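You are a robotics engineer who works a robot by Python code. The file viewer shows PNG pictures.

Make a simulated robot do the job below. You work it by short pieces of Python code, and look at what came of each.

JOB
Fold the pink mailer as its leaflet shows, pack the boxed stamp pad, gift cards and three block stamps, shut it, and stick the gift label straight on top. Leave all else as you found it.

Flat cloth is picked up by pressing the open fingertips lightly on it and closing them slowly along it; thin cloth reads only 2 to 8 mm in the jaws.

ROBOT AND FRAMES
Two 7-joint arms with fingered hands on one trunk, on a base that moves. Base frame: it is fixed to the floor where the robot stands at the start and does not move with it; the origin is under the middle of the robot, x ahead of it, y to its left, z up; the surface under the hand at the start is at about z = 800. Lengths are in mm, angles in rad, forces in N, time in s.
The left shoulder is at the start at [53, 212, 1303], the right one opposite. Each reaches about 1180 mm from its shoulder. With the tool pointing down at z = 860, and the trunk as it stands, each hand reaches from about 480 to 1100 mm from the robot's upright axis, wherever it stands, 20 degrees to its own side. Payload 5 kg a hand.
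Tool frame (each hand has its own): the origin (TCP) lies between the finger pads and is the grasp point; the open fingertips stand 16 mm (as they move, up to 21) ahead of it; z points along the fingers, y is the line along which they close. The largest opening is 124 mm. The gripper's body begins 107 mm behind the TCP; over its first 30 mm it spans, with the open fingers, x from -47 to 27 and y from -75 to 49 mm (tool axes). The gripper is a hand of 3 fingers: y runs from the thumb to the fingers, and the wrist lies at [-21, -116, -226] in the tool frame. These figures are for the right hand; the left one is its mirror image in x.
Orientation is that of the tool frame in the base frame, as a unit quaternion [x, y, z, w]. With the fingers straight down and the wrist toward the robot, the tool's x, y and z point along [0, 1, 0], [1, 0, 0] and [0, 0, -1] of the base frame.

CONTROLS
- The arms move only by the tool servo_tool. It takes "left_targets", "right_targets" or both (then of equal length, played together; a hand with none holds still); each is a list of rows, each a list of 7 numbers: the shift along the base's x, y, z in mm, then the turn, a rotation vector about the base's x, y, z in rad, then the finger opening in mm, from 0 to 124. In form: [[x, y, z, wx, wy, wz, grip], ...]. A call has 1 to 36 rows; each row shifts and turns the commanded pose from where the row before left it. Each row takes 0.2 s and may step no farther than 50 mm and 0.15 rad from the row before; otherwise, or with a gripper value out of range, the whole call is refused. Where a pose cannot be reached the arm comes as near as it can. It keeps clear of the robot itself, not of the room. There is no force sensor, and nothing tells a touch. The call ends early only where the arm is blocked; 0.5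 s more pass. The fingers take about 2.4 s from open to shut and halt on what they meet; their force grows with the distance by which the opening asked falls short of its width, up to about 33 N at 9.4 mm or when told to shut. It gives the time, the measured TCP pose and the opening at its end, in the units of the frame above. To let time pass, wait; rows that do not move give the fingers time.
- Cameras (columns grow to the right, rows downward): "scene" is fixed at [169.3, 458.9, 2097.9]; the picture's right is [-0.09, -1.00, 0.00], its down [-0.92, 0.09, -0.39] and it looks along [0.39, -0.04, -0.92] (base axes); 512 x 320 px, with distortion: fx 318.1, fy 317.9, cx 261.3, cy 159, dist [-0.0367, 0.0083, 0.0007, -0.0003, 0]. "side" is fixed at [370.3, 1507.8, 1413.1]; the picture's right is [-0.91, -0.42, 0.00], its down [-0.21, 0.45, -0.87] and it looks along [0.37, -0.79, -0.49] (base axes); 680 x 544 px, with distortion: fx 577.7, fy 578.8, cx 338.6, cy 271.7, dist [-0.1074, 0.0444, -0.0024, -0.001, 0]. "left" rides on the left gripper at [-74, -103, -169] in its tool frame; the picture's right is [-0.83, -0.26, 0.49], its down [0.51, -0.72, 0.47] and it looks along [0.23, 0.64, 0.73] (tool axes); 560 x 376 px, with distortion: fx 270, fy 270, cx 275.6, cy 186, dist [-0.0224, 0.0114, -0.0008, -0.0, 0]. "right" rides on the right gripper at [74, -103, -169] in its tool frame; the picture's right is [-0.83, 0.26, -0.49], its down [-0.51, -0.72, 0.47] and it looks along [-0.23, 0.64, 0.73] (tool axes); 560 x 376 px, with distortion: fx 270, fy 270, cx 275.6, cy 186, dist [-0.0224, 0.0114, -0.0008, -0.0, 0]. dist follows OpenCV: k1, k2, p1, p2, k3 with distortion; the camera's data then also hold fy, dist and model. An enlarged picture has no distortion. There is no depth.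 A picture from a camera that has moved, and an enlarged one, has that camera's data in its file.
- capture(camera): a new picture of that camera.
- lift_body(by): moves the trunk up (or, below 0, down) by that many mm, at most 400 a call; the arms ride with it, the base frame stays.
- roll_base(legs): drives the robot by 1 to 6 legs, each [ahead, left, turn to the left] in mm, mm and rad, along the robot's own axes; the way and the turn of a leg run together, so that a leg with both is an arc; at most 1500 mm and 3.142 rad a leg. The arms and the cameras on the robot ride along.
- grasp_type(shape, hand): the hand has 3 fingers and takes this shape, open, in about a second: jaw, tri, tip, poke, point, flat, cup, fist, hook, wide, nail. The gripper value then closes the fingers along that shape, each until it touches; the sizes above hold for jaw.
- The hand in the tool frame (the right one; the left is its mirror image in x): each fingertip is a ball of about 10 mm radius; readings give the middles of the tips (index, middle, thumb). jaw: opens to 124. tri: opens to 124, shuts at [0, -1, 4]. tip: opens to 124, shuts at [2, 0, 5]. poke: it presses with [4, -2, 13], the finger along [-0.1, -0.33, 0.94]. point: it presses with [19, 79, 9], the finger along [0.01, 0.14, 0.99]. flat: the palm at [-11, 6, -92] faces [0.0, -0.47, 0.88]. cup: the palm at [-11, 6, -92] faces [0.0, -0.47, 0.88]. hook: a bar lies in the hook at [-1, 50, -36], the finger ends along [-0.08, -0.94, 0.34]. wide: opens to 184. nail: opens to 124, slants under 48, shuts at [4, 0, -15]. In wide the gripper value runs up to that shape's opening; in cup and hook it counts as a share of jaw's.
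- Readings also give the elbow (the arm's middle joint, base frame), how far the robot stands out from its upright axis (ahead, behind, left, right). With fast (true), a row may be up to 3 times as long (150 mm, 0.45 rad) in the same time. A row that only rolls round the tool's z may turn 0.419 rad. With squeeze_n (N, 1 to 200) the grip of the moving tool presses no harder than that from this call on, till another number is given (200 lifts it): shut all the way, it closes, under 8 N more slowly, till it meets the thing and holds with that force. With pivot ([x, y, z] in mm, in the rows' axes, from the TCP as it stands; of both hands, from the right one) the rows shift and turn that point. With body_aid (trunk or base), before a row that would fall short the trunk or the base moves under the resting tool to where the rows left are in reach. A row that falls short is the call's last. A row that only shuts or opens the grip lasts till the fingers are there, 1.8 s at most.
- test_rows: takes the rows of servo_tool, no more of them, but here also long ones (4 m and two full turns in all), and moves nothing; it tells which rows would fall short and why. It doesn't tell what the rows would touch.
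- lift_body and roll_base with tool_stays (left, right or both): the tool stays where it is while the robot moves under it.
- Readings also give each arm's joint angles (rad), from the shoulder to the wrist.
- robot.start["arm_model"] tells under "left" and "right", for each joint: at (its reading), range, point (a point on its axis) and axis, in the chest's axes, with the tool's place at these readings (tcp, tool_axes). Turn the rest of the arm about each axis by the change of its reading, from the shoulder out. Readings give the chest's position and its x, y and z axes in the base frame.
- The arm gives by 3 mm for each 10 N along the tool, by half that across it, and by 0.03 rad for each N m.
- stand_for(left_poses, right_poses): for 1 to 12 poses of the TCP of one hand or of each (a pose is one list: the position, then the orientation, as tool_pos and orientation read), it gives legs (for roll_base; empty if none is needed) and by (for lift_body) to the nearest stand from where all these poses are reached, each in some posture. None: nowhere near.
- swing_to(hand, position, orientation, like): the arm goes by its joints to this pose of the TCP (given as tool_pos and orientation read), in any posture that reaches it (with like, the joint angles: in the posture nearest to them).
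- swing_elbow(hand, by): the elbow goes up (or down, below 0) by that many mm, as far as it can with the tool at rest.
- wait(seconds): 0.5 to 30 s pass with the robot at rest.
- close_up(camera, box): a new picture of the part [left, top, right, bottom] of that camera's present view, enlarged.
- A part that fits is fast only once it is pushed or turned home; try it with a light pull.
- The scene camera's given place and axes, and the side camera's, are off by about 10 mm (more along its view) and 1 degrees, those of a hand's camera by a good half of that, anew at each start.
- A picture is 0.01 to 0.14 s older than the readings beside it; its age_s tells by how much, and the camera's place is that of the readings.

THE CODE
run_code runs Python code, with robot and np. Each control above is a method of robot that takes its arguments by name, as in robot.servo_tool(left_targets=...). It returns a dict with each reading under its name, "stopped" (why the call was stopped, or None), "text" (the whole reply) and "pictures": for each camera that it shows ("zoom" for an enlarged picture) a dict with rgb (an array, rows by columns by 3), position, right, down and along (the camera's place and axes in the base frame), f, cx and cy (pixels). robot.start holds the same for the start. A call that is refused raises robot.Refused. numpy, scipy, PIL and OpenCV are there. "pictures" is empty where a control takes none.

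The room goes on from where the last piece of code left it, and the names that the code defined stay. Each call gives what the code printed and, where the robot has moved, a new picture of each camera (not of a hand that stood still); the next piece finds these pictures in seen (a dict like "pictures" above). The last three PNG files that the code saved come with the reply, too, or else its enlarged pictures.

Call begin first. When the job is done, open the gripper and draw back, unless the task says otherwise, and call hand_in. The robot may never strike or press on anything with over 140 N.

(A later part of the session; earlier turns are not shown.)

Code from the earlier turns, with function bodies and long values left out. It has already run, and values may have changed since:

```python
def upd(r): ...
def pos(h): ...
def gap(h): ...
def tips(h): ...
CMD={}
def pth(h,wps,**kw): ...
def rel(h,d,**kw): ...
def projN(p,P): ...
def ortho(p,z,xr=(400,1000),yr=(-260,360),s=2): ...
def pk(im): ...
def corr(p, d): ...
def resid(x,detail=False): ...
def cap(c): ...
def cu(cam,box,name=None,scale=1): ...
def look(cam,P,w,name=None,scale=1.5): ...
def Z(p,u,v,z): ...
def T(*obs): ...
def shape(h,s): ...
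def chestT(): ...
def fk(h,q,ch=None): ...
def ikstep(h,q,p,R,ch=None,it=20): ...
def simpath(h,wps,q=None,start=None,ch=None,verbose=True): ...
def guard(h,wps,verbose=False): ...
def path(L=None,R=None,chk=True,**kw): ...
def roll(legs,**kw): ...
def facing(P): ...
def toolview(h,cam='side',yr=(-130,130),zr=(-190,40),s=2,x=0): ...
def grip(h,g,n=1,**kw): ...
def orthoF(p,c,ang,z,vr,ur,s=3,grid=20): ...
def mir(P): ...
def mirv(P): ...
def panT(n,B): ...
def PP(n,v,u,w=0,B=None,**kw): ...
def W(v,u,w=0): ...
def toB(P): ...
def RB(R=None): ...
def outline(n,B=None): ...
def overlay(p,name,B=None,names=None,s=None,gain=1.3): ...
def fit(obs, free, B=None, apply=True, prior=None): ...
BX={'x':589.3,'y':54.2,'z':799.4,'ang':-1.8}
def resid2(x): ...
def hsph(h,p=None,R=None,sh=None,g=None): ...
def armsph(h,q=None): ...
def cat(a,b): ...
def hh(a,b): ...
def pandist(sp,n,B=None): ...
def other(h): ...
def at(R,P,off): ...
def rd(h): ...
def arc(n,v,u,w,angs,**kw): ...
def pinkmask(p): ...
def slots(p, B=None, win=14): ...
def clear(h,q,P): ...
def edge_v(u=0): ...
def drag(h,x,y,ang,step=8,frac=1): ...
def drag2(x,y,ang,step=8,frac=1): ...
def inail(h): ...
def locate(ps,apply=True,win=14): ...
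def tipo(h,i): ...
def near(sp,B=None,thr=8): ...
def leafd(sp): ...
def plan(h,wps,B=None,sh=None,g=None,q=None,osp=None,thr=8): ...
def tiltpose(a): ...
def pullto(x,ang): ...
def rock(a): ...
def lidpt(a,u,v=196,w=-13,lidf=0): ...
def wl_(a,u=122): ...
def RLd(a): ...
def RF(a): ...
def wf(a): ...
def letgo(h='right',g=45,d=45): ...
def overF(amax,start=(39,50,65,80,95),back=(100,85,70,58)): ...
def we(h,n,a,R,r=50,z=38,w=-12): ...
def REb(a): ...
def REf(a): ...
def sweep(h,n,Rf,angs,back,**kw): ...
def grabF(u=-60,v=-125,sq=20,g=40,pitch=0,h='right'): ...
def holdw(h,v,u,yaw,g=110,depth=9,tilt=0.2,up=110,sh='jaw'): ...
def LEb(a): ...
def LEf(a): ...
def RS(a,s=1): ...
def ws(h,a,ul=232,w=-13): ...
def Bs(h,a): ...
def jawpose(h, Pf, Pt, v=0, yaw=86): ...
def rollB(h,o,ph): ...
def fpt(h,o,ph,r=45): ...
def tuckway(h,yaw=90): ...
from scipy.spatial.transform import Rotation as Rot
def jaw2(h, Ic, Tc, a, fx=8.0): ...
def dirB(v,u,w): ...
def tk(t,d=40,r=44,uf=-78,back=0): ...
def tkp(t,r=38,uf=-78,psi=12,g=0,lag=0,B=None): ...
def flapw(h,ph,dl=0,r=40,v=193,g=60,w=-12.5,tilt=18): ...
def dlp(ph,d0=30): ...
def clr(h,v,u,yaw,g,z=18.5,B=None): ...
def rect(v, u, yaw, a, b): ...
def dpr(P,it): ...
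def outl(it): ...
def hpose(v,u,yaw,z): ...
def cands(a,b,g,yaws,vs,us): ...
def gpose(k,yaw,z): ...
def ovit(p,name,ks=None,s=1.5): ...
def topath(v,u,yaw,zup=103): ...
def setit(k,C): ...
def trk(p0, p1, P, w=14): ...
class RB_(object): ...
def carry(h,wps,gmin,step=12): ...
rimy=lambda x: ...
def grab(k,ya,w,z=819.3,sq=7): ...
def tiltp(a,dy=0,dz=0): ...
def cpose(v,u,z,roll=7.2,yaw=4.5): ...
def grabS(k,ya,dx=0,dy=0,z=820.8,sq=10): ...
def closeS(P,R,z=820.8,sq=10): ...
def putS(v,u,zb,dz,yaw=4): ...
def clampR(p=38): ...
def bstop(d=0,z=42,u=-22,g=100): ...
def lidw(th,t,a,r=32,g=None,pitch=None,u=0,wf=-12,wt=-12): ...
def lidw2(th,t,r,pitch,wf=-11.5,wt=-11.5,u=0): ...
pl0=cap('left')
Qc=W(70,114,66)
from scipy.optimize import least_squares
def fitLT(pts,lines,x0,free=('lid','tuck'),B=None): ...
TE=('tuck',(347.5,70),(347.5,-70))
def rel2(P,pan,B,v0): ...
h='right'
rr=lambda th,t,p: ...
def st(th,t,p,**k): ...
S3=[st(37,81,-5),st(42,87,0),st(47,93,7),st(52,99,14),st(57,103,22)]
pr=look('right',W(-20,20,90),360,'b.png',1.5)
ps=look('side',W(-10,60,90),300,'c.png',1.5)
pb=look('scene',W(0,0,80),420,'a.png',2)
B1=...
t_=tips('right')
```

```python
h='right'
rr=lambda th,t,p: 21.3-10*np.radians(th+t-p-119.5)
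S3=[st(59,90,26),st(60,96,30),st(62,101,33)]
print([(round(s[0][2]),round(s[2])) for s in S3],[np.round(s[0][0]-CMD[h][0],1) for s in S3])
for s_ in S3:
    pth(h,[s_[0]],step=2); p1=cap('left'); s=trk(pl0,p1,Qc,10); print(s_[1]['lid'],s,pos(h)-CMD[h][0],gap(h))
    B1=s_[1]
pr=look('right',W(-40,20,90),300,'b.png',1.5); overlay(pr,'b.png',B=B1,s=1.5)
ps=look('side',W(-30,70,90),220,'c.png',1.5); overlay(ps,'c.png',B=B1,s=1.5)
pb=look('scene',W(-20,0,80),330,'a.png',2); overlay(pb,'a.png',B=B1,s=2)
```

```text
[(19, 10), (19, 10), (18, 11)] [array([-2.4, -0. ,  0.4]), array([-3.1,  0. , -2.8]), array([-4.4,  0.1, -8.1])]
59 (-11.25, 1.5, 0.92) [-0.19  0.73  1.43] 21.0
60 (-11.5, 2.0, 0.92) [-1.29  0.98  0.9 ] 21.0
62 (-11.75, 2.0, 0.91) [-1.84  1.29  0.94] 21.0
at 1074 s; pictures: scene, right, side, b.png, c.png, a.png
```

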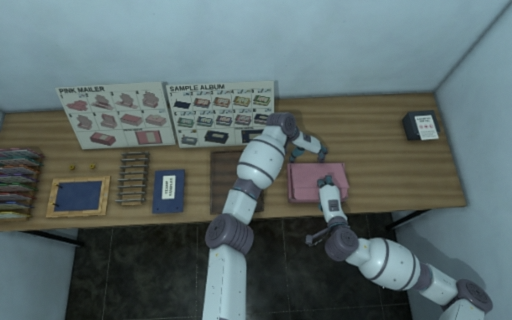

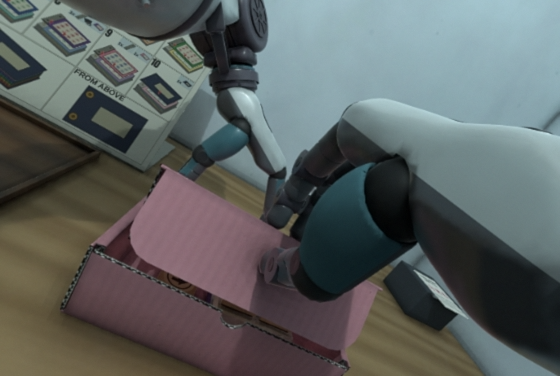

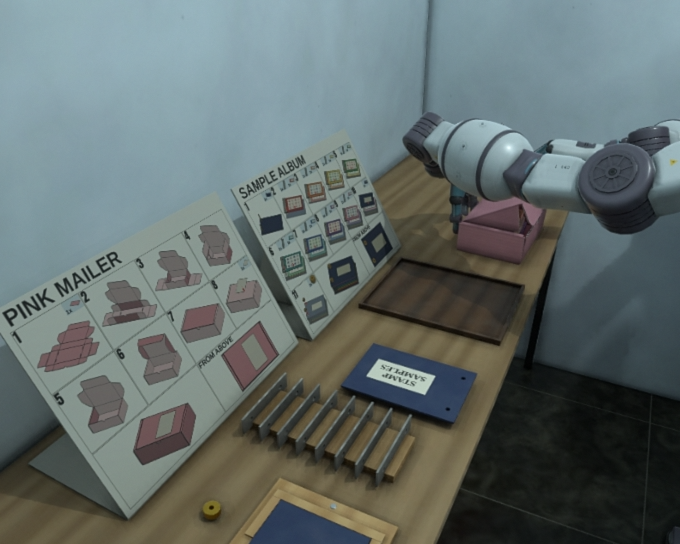

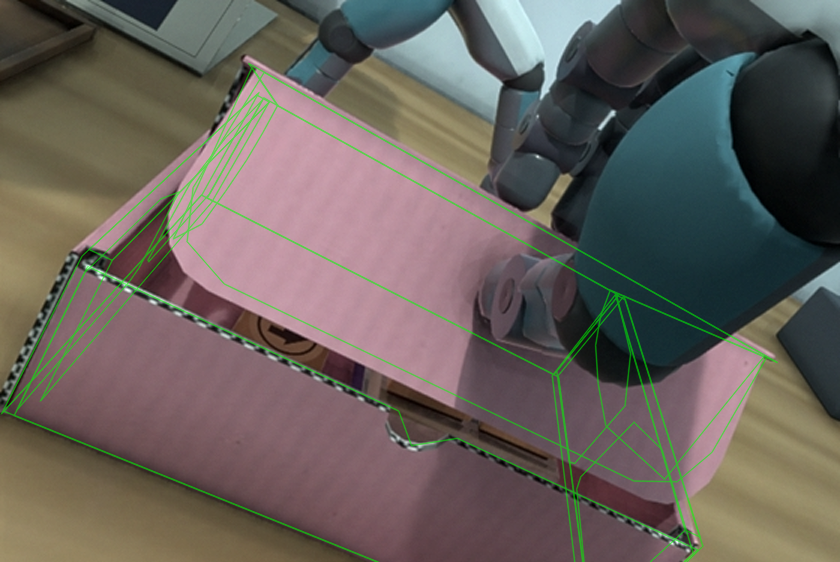

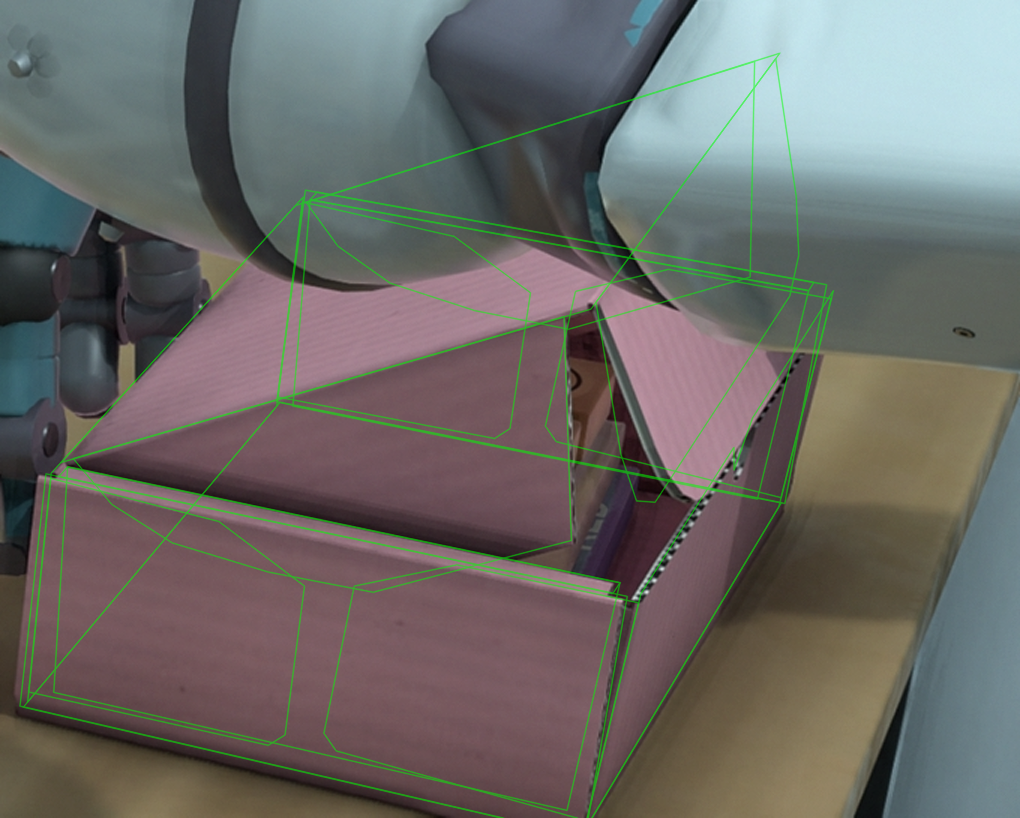

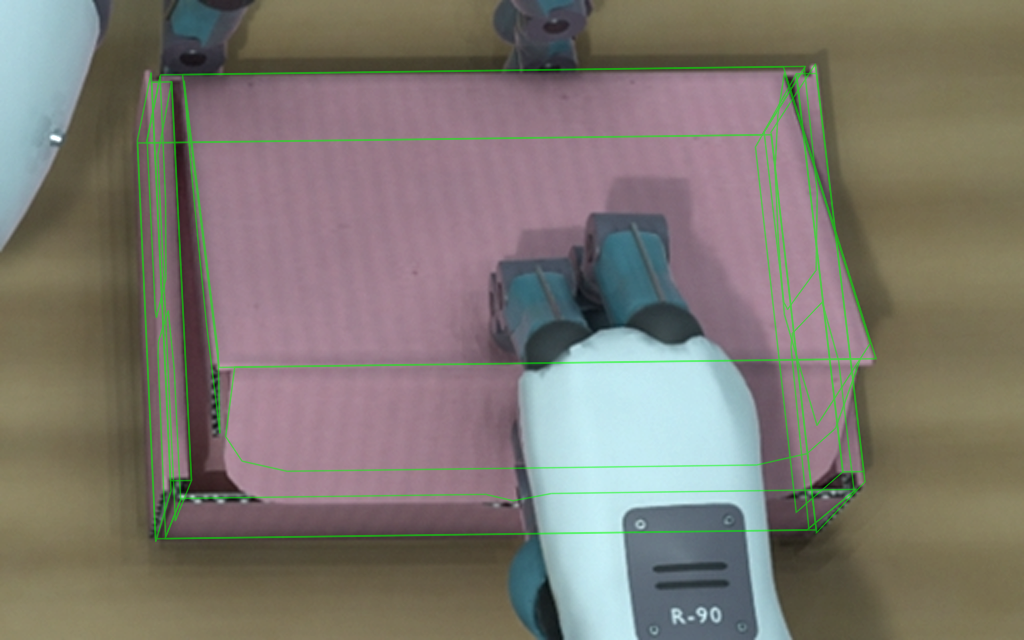

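```python
h='right'
B1=fitLT([(pb,218,367,'lid',286,105),(pb,874,360,'lid',286,-105),(pr,244,59,'lid',286,105),(pr,774,357,'lid',286,-105),(ps,574,541,'fL',258.5,163)],[(pb,400,503,*TE),(pr,300,331,*TE),(pr,560,459,*TE)],[61,88])
t_=tips('right'); print('thumb r,w',rel2(t_[2],'tuck',B1,286),'idx',rel2(t_[0],'lid',B1,286),'mid',rel2(t_[1],'lid',B1,286))
rel(h,dirB(4.2,0,-1.6),step=1.5); print(pos(h)-CMD[h][0],gap(h))
B1=dict(BX,lid=61.5,tuck=99)
pr=look('right',W(-40,20,90),300,'b.png',1.5); overlay(pr,'b.png',B=B1,s=1.5)
ps=look('side',W(-30,70,90),220,'c.png',1.5); overlay(ps,'c.png',B=B1,s=1.5)
pb=look('scene',W(-20,0,80),330,'a.png',2); overlay(pb,'a.png',B=B1,s=2)
```

```text
{'lid': np.float64(61.7), 'tuck': np.float64(87.6)} [ 0.4 -0.9  1.  -1.7  3.7  1.3  2.3  2.1 -1.9 -2.2  0.8 -3.4  1.7]
thumb r,w [21.2 -9.6] idx [ -8.2 -11.4] mid [ -8.1 -11.4]
[-1.23  1.29  1.74] 21.0
at 1075 s; pictures: scene, right, side, b.png, c.png, a.png
```

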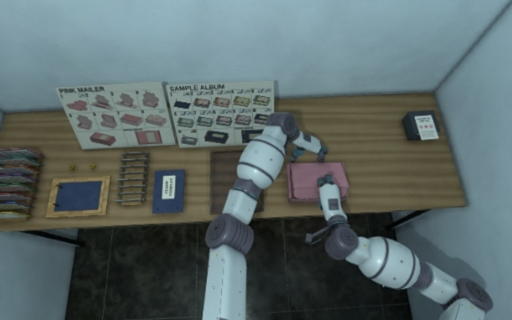

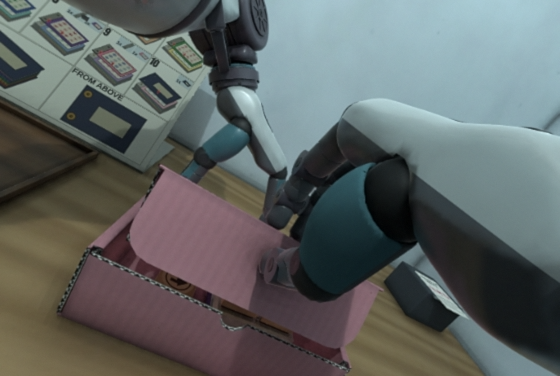

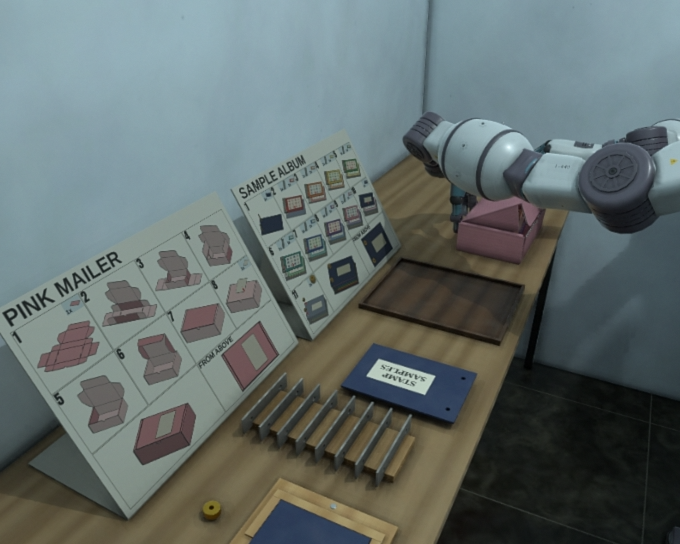

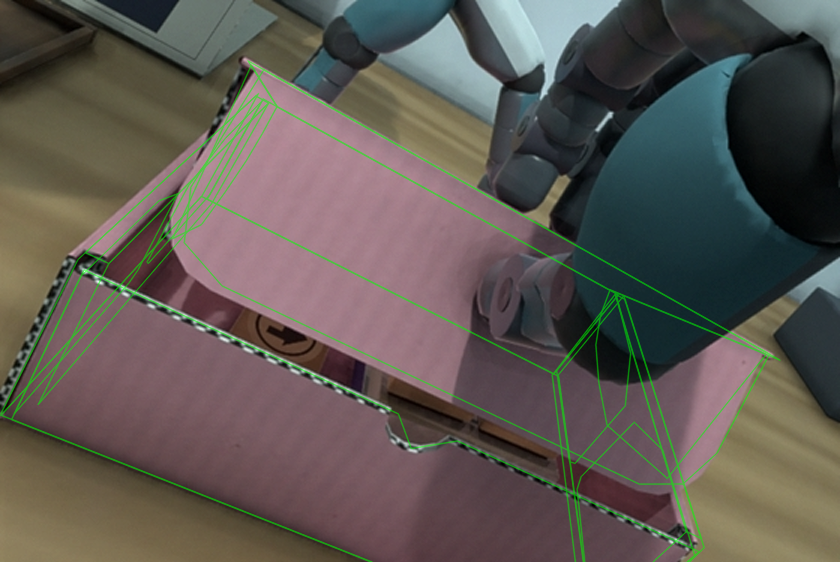

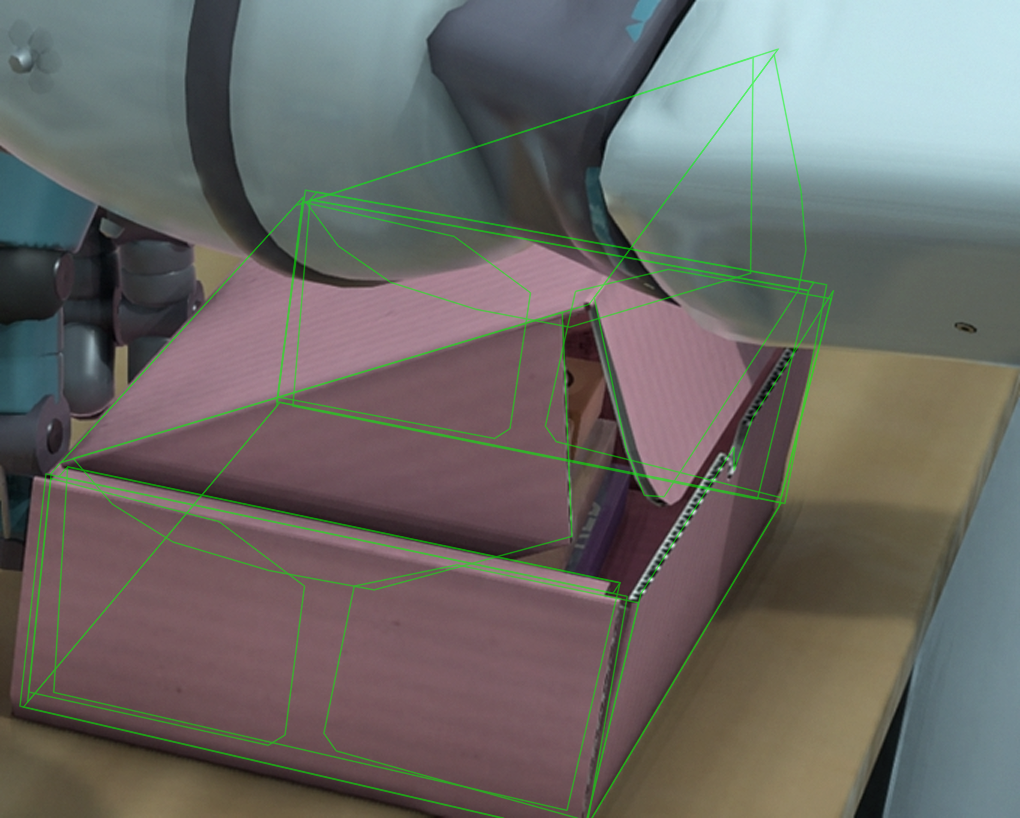

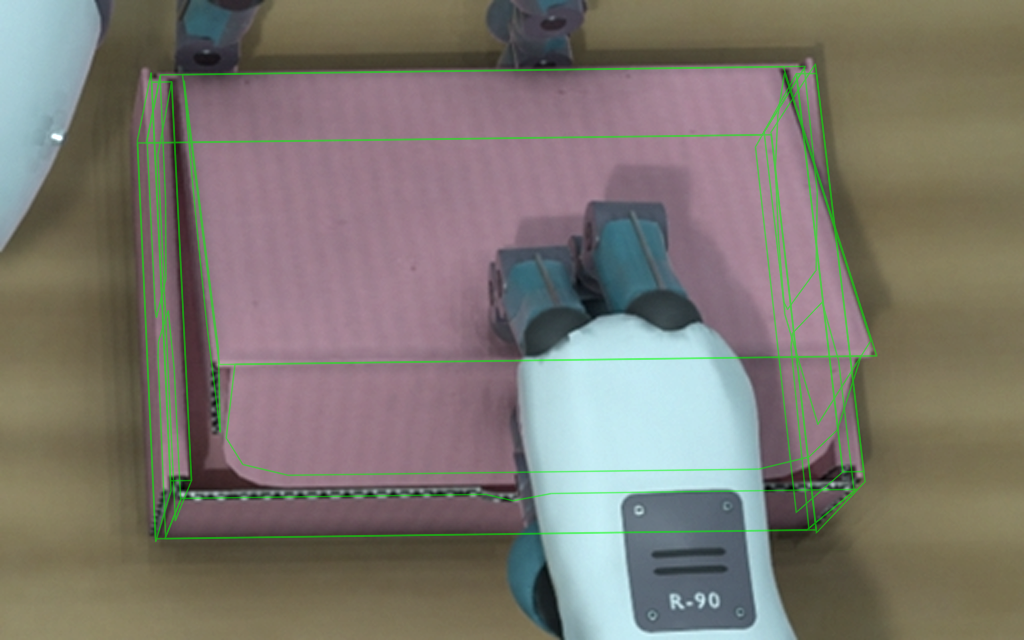

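```python
h='right'
BX.update(x=BX['x']+1.2,y=BX['y']+0.6)
def hinge(h,deg,step=2.5,extra=None):
    H=PP('lid',141,0,0); ax=dirB(0,-1,0)
    wps=[]
    for a in np.linspace(0,deg,int(abs(deg)/3)+2)[1:]:
        Q=Rot.from_rotvec(np.radians(a)*ax); wps.append((H+Q.apply(CMD[h][0]-H),Q*CMD[h][1]))
    pth(h,wps,step=step)
rel(h,dirB(2.2,0,-0.7),step=1.2); hinge(h,3.5); print(pos(h)-CMD[h][0],gap(h),gap('left'))
B1=dict(BX,lid=65,tuck=100)
pr=look('right',W(-40,20,90),300,'b.png',1.5); overlay(pr,'b.png',B=B1,s=1.5)
ps=look('side',W(-50,70,80),180,'c.png',1.5); overlay(ps,'c.png',B=B1,s=1.5)
pb=look('scene',W(-20,0,80),330,'a.png',2); overlay(pb,'a.png',B=B1,s=2)
```

```text
err right [-2.62  0.24  2.94] [0.   0.   0.01]
  err right [-2.34  1.17  1.19] [-0.    0.01  0.01]
[-2.34  1.17  1.19] 20.6 99.3
at 1077 s; pictures: scene, right, side, b.png, c.png, a.png
```

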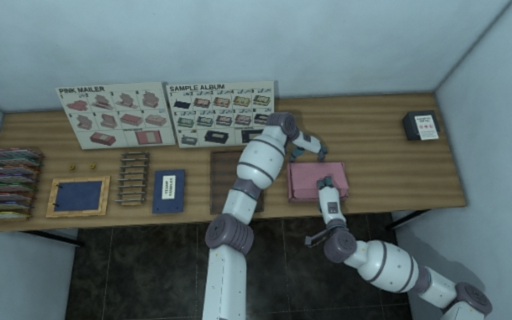

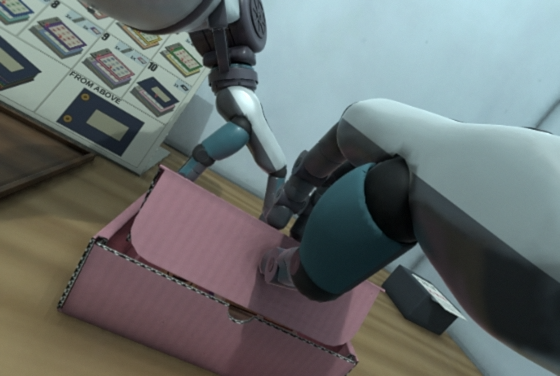

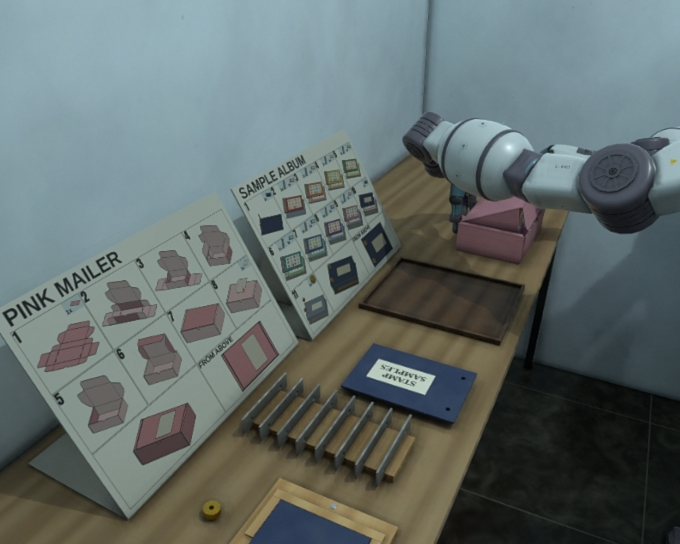

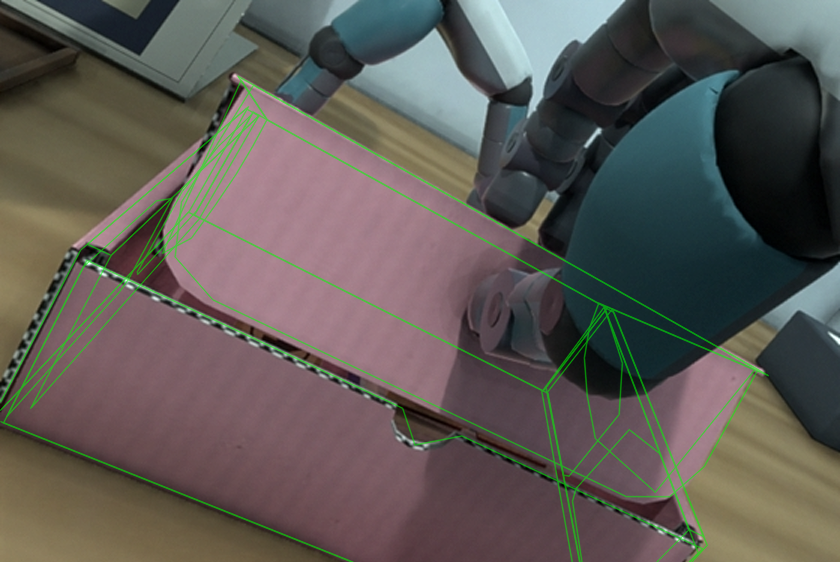

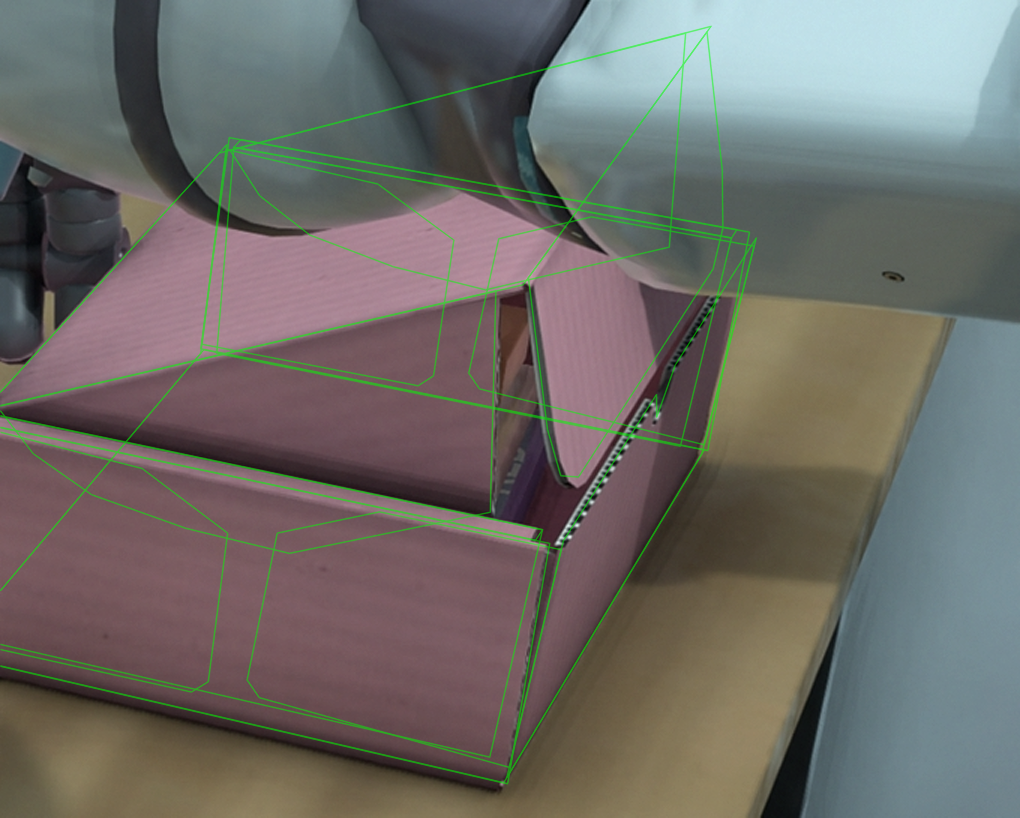

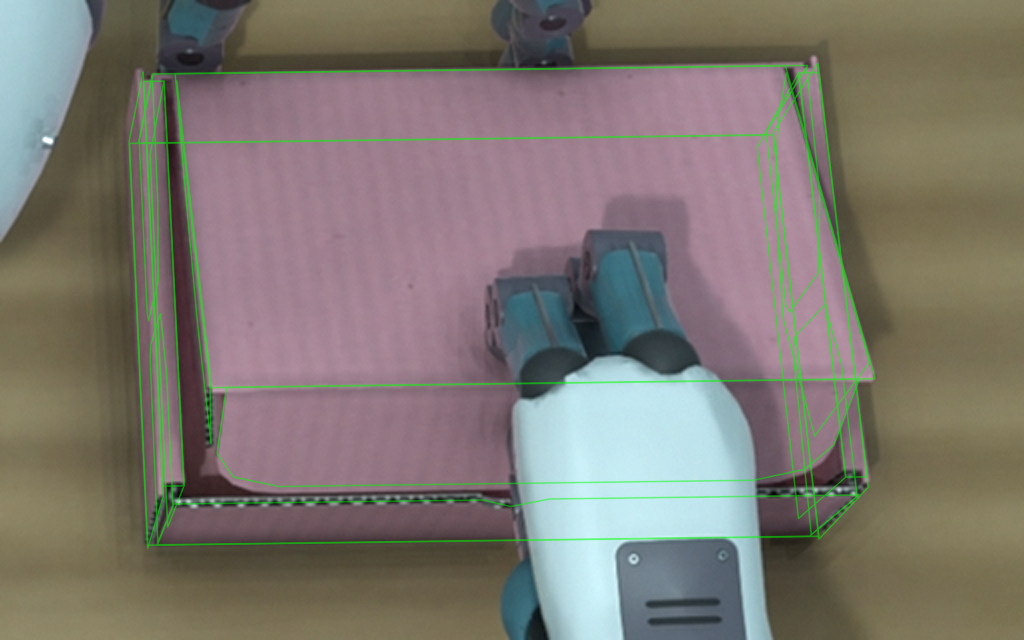

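```python
h='right'
rel(h,dirB(0.7,0,0),step=1.2); hinge(h,8,step=2); print(pos(h)-CMD[h][0],gap(h),gap('left'))
B1=dict(BX,lid=73,tuck=100)
pr=look('right',W(-40,20,70),300,'b.png',1.5)
ps=look('side',W(-50,70,70),180,'c.png',1.5); overlay(ps,'c.png',B=B1,s=1.5)
pb=look('scene',W(-20,0,80),330,'a.png',2); overlay(pb,'a.png',B=B1,s=2)
print([toB(t) for t in tips(h)])
```

```text
err right [-3.04  1.22  1.19] [-0.    0.01  0.01]
[-2.2  -0.37  0.05] 20.7 99.2
[array([-47.52,   7.56, 116.08]), array([-46.48, -17.53, 116.62]), array([-73.44,  -1.46,  91.35])]
at 1080 s; pictures: scene, right, side, b.png, c.png, a.png
```

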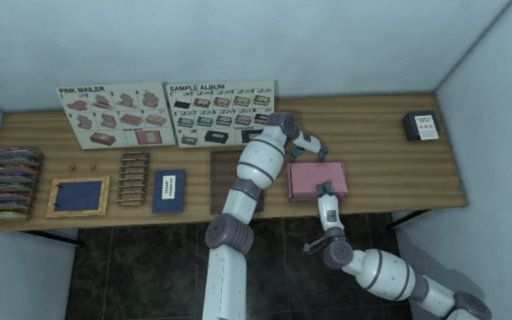

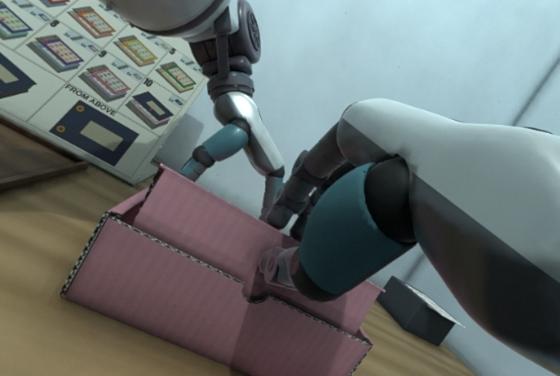

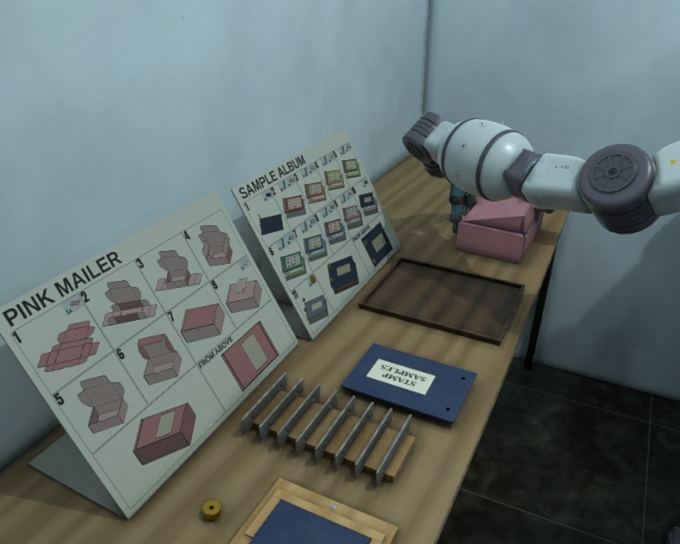

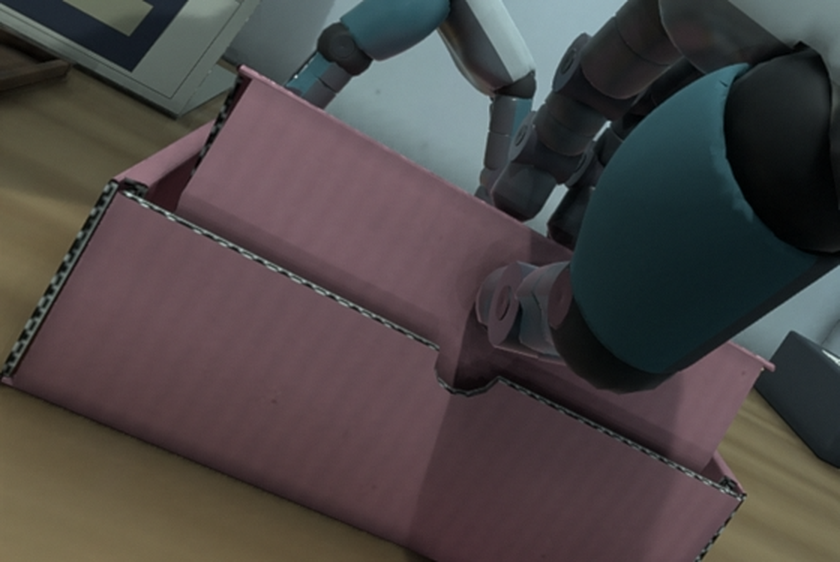

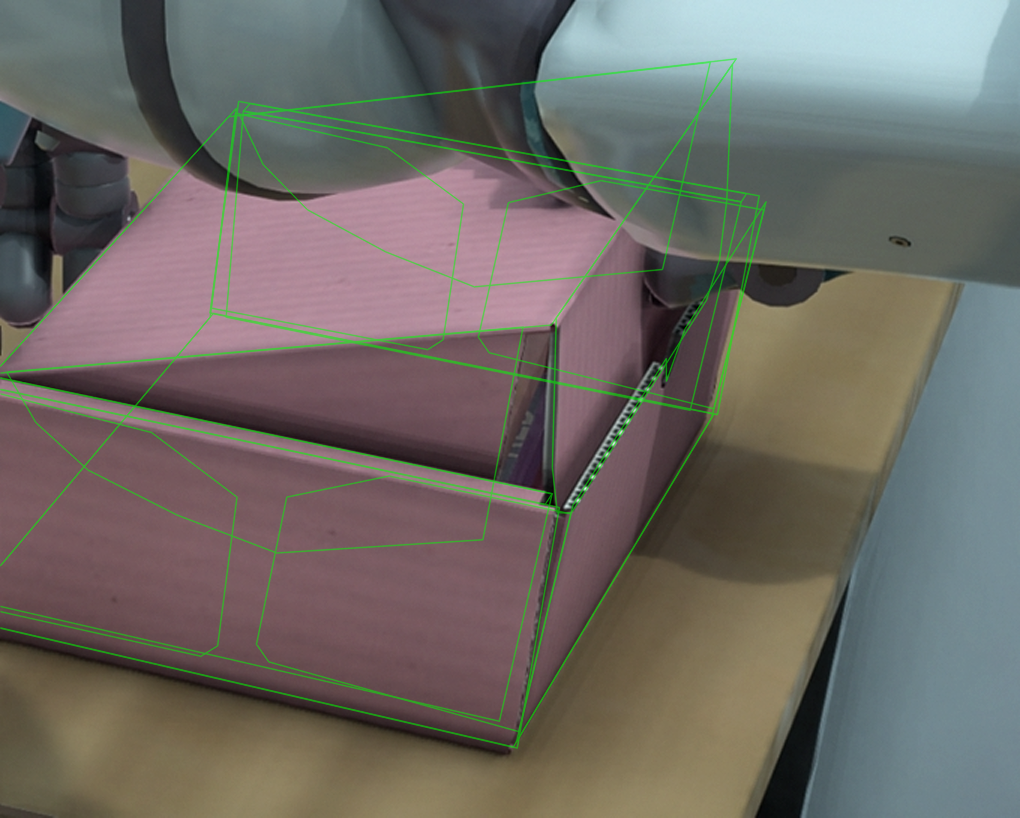

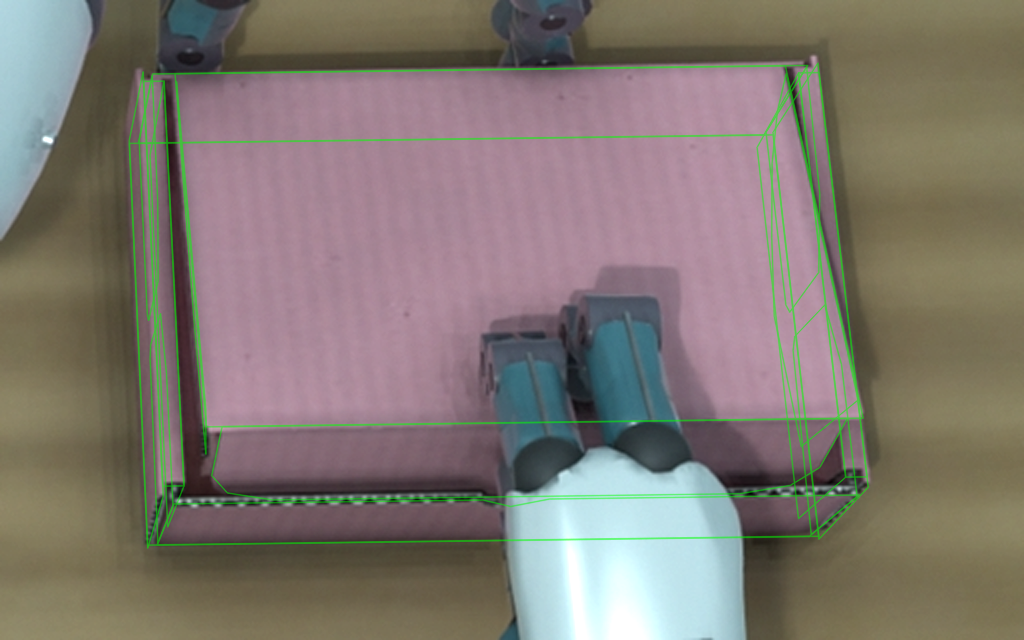

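```python
h='right'
S4=[lidw(73,100,14,g=34,pitch=35,wf=-11),lidw(74,98,15,g=52,pitch=22,wf=-11),lidw(78,96,17,g=52,pitch=18,wf=-11.5),lidw(83,94,19,g=52,pitch=14,wf=-12),lidw(87,92,20,g=52,pitch=12,wf=-12.5)]
plan(h,[s[0] for s in S4]+[lidw(91,90,20,g=52,pitch=12,wf=-13)[0]],B=[s[1] for s in S4]+[dict(BX,lid=91,tuck=90)],thr=12)
for s_ in S4:
    pth(h,[s_[0]],step=3); print(s_[1]['lid'],pos(h)-CMD[h][0],gap(h))
    if pos(h)[2]-CMD[h][0][2]>4.5: break
B1=s_[1]
pr=look('right',W(-40,20,70),300,'b.png',1.5)
ps=look('side',W(-10,70,70),240,'c.png',1.5); overlay(ps,'c.png',B=B1,s=1.5)
pb=look('scene',W(-10,0,70),330,'a.png',2)
```

```text
0 [480. 200. 907.] q [ 2.3 -0.4 -1.3  1.3]     {'lid': (-2.0, 'mid2'), 'tuck': (5.8, 'mid2')}
1 [470. 201. 907.] q [ 2.3 -0.1 -1.4  1.2]     {'lid': (-1.4, 'mid2'), 'tuck': (7.6, 'mid2')}
2 [468. 201. 901.] q [ 2.3 -0.  -1.4  1.2]     {'lid': (-0.7, 'mid2'), 'tuck': (9.5, 'mid2')}
3 [467. 201. 893.] q [ 2.3  0.1 -1.4  1.1]     {'lid': (-0.0, 'mid2'), 'tuck': (11.5, 'mid2')}
4 [466. 201. 886.] q [ 2.2  0.1 -1.5  1.1]     {'lid': (0.6, 'mid2')}
5 [465. 201. 878.] q [ 2.2  0.1 -1.4  1.1]     {'lid': (1.2, 'mid2')}
73 [-1.59 -0.49 -0.24] 34.6
74 [-0.2  -0.93  0.16] 51.3
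78 [-0.7  -0.53  0.93] 51.9
83 [0.16 0.38 0.21] 52.2
  err right [ 0.62 -2.58 -1.12] [ 0. -0.  0.]
87 [ 0.62 -2.58 -1.12] 52.6
at 1086 s; pictures: scene, right, side, b.png, c.png, a.png
```

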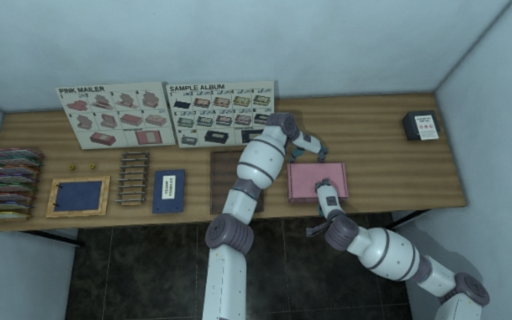

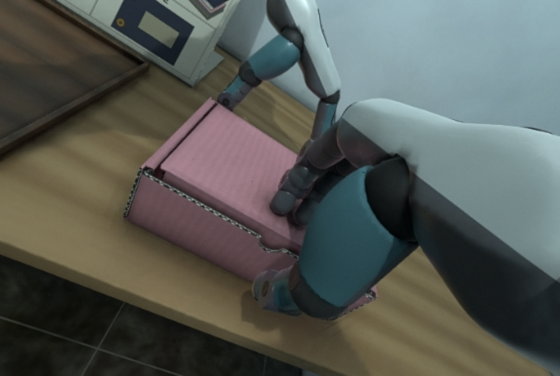

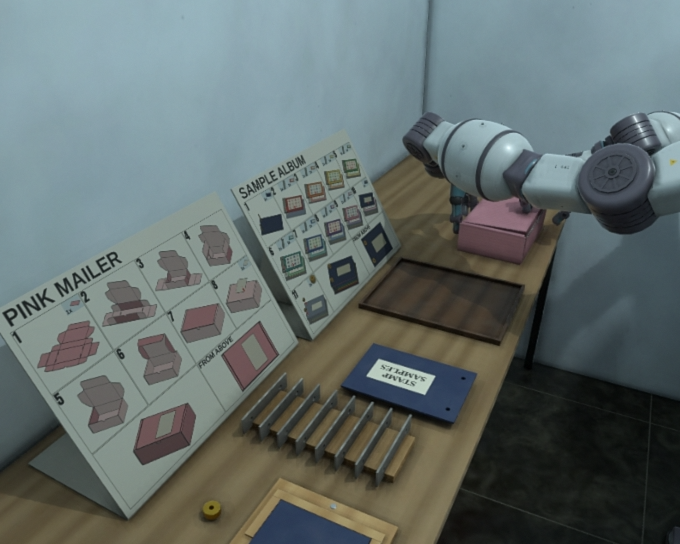

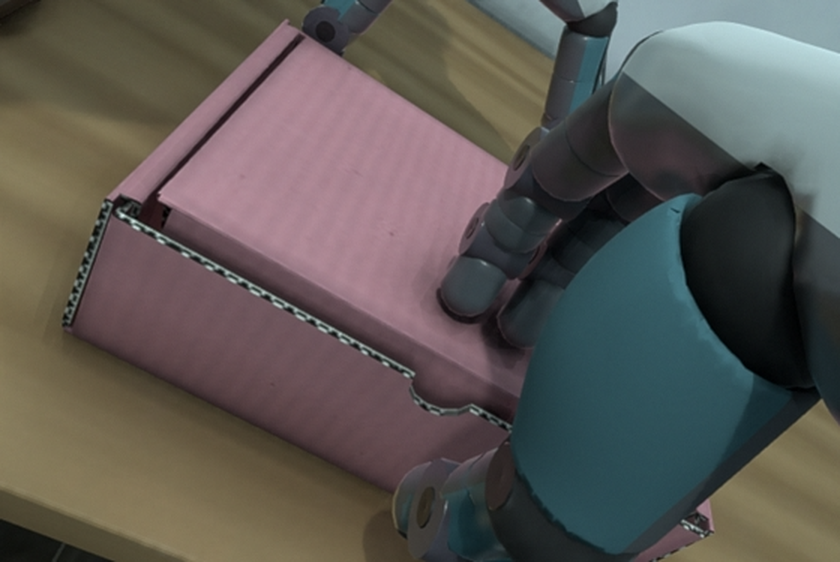

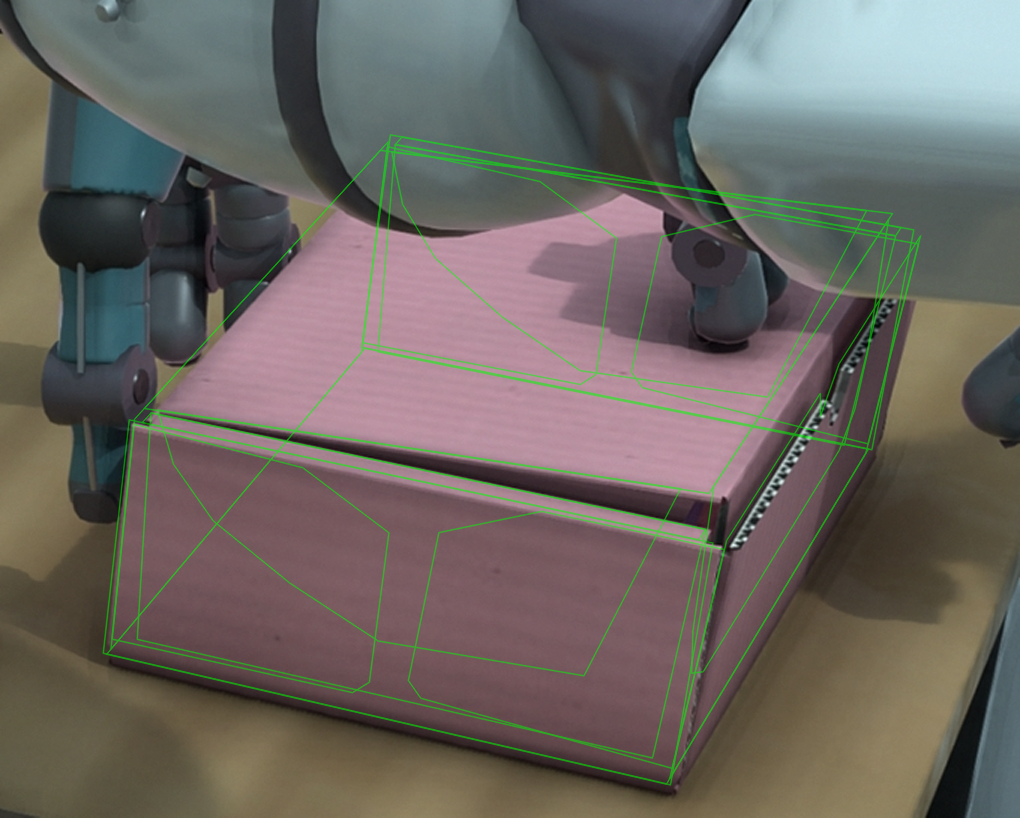

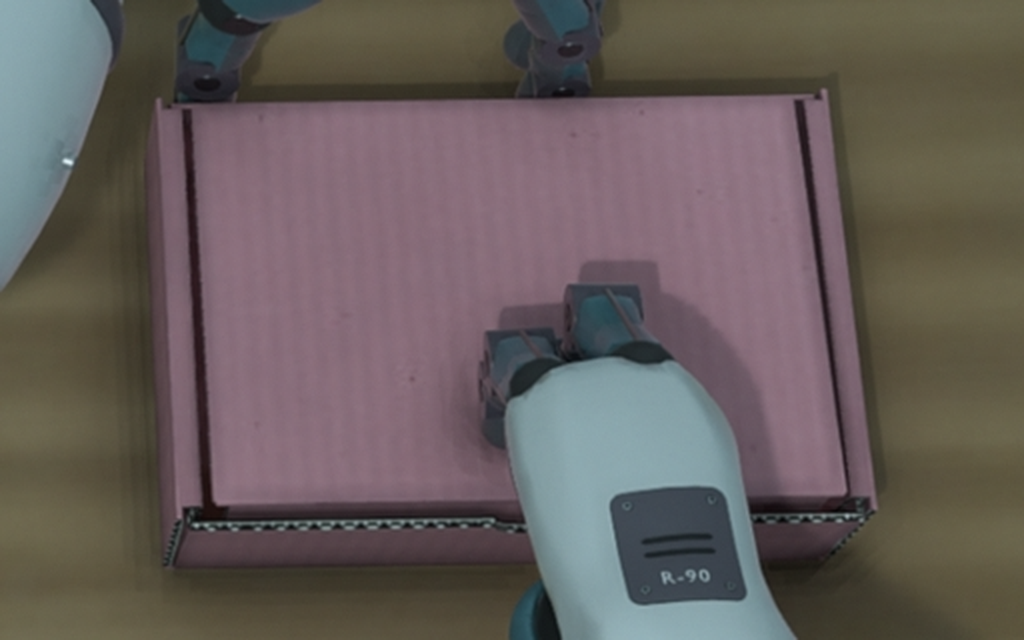

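```python
h='right'
for i in range(9):
    rel(h,[0,0,-2],step=2); e=pos(h)-CMD[h][0]; print(round(toB(tips(h)[0])[2],1),np.round(e,1))
    if e[2]>2.5: break
ps=look('side',W(-10,70,70),240,'a.png',1.5)
upd(robot.wait(seconds=8))
rel(h,[0,0,14],step=2); rel(h,[0,0,35],step=10)
B1=dict(BX,lid=90.5,tuck=90)
pr=look('right',W(-40,20,70),300,'b.png',1.5)
ps=look('side',W(-10,70,70),240,'c.png',1.5)
```

```text
84.9 [ 1.3 -1.6  0.4]
83.5 [0.3 0.  1. ]
80.8 [0.2 0.1 0.3]
78.9 [1.  0.4 0.3]
76.9 [ 0.  -0.2  0.3]
  err right [ 1.82 -1.78  1.68] [ 0.   -0.01  0.01]
76.4 [ 1.8 -1.8  1.7]
74.1 [ 0.1 -0.3  1.4]
  err right [-0.18 -0.38  2.88] [ 0.   -0.01  0.  ]
73.9 [-0.2 -0.4  2.9]
at 1102 s; pictures: scene, right, side, a.png, b.png, c.png
```

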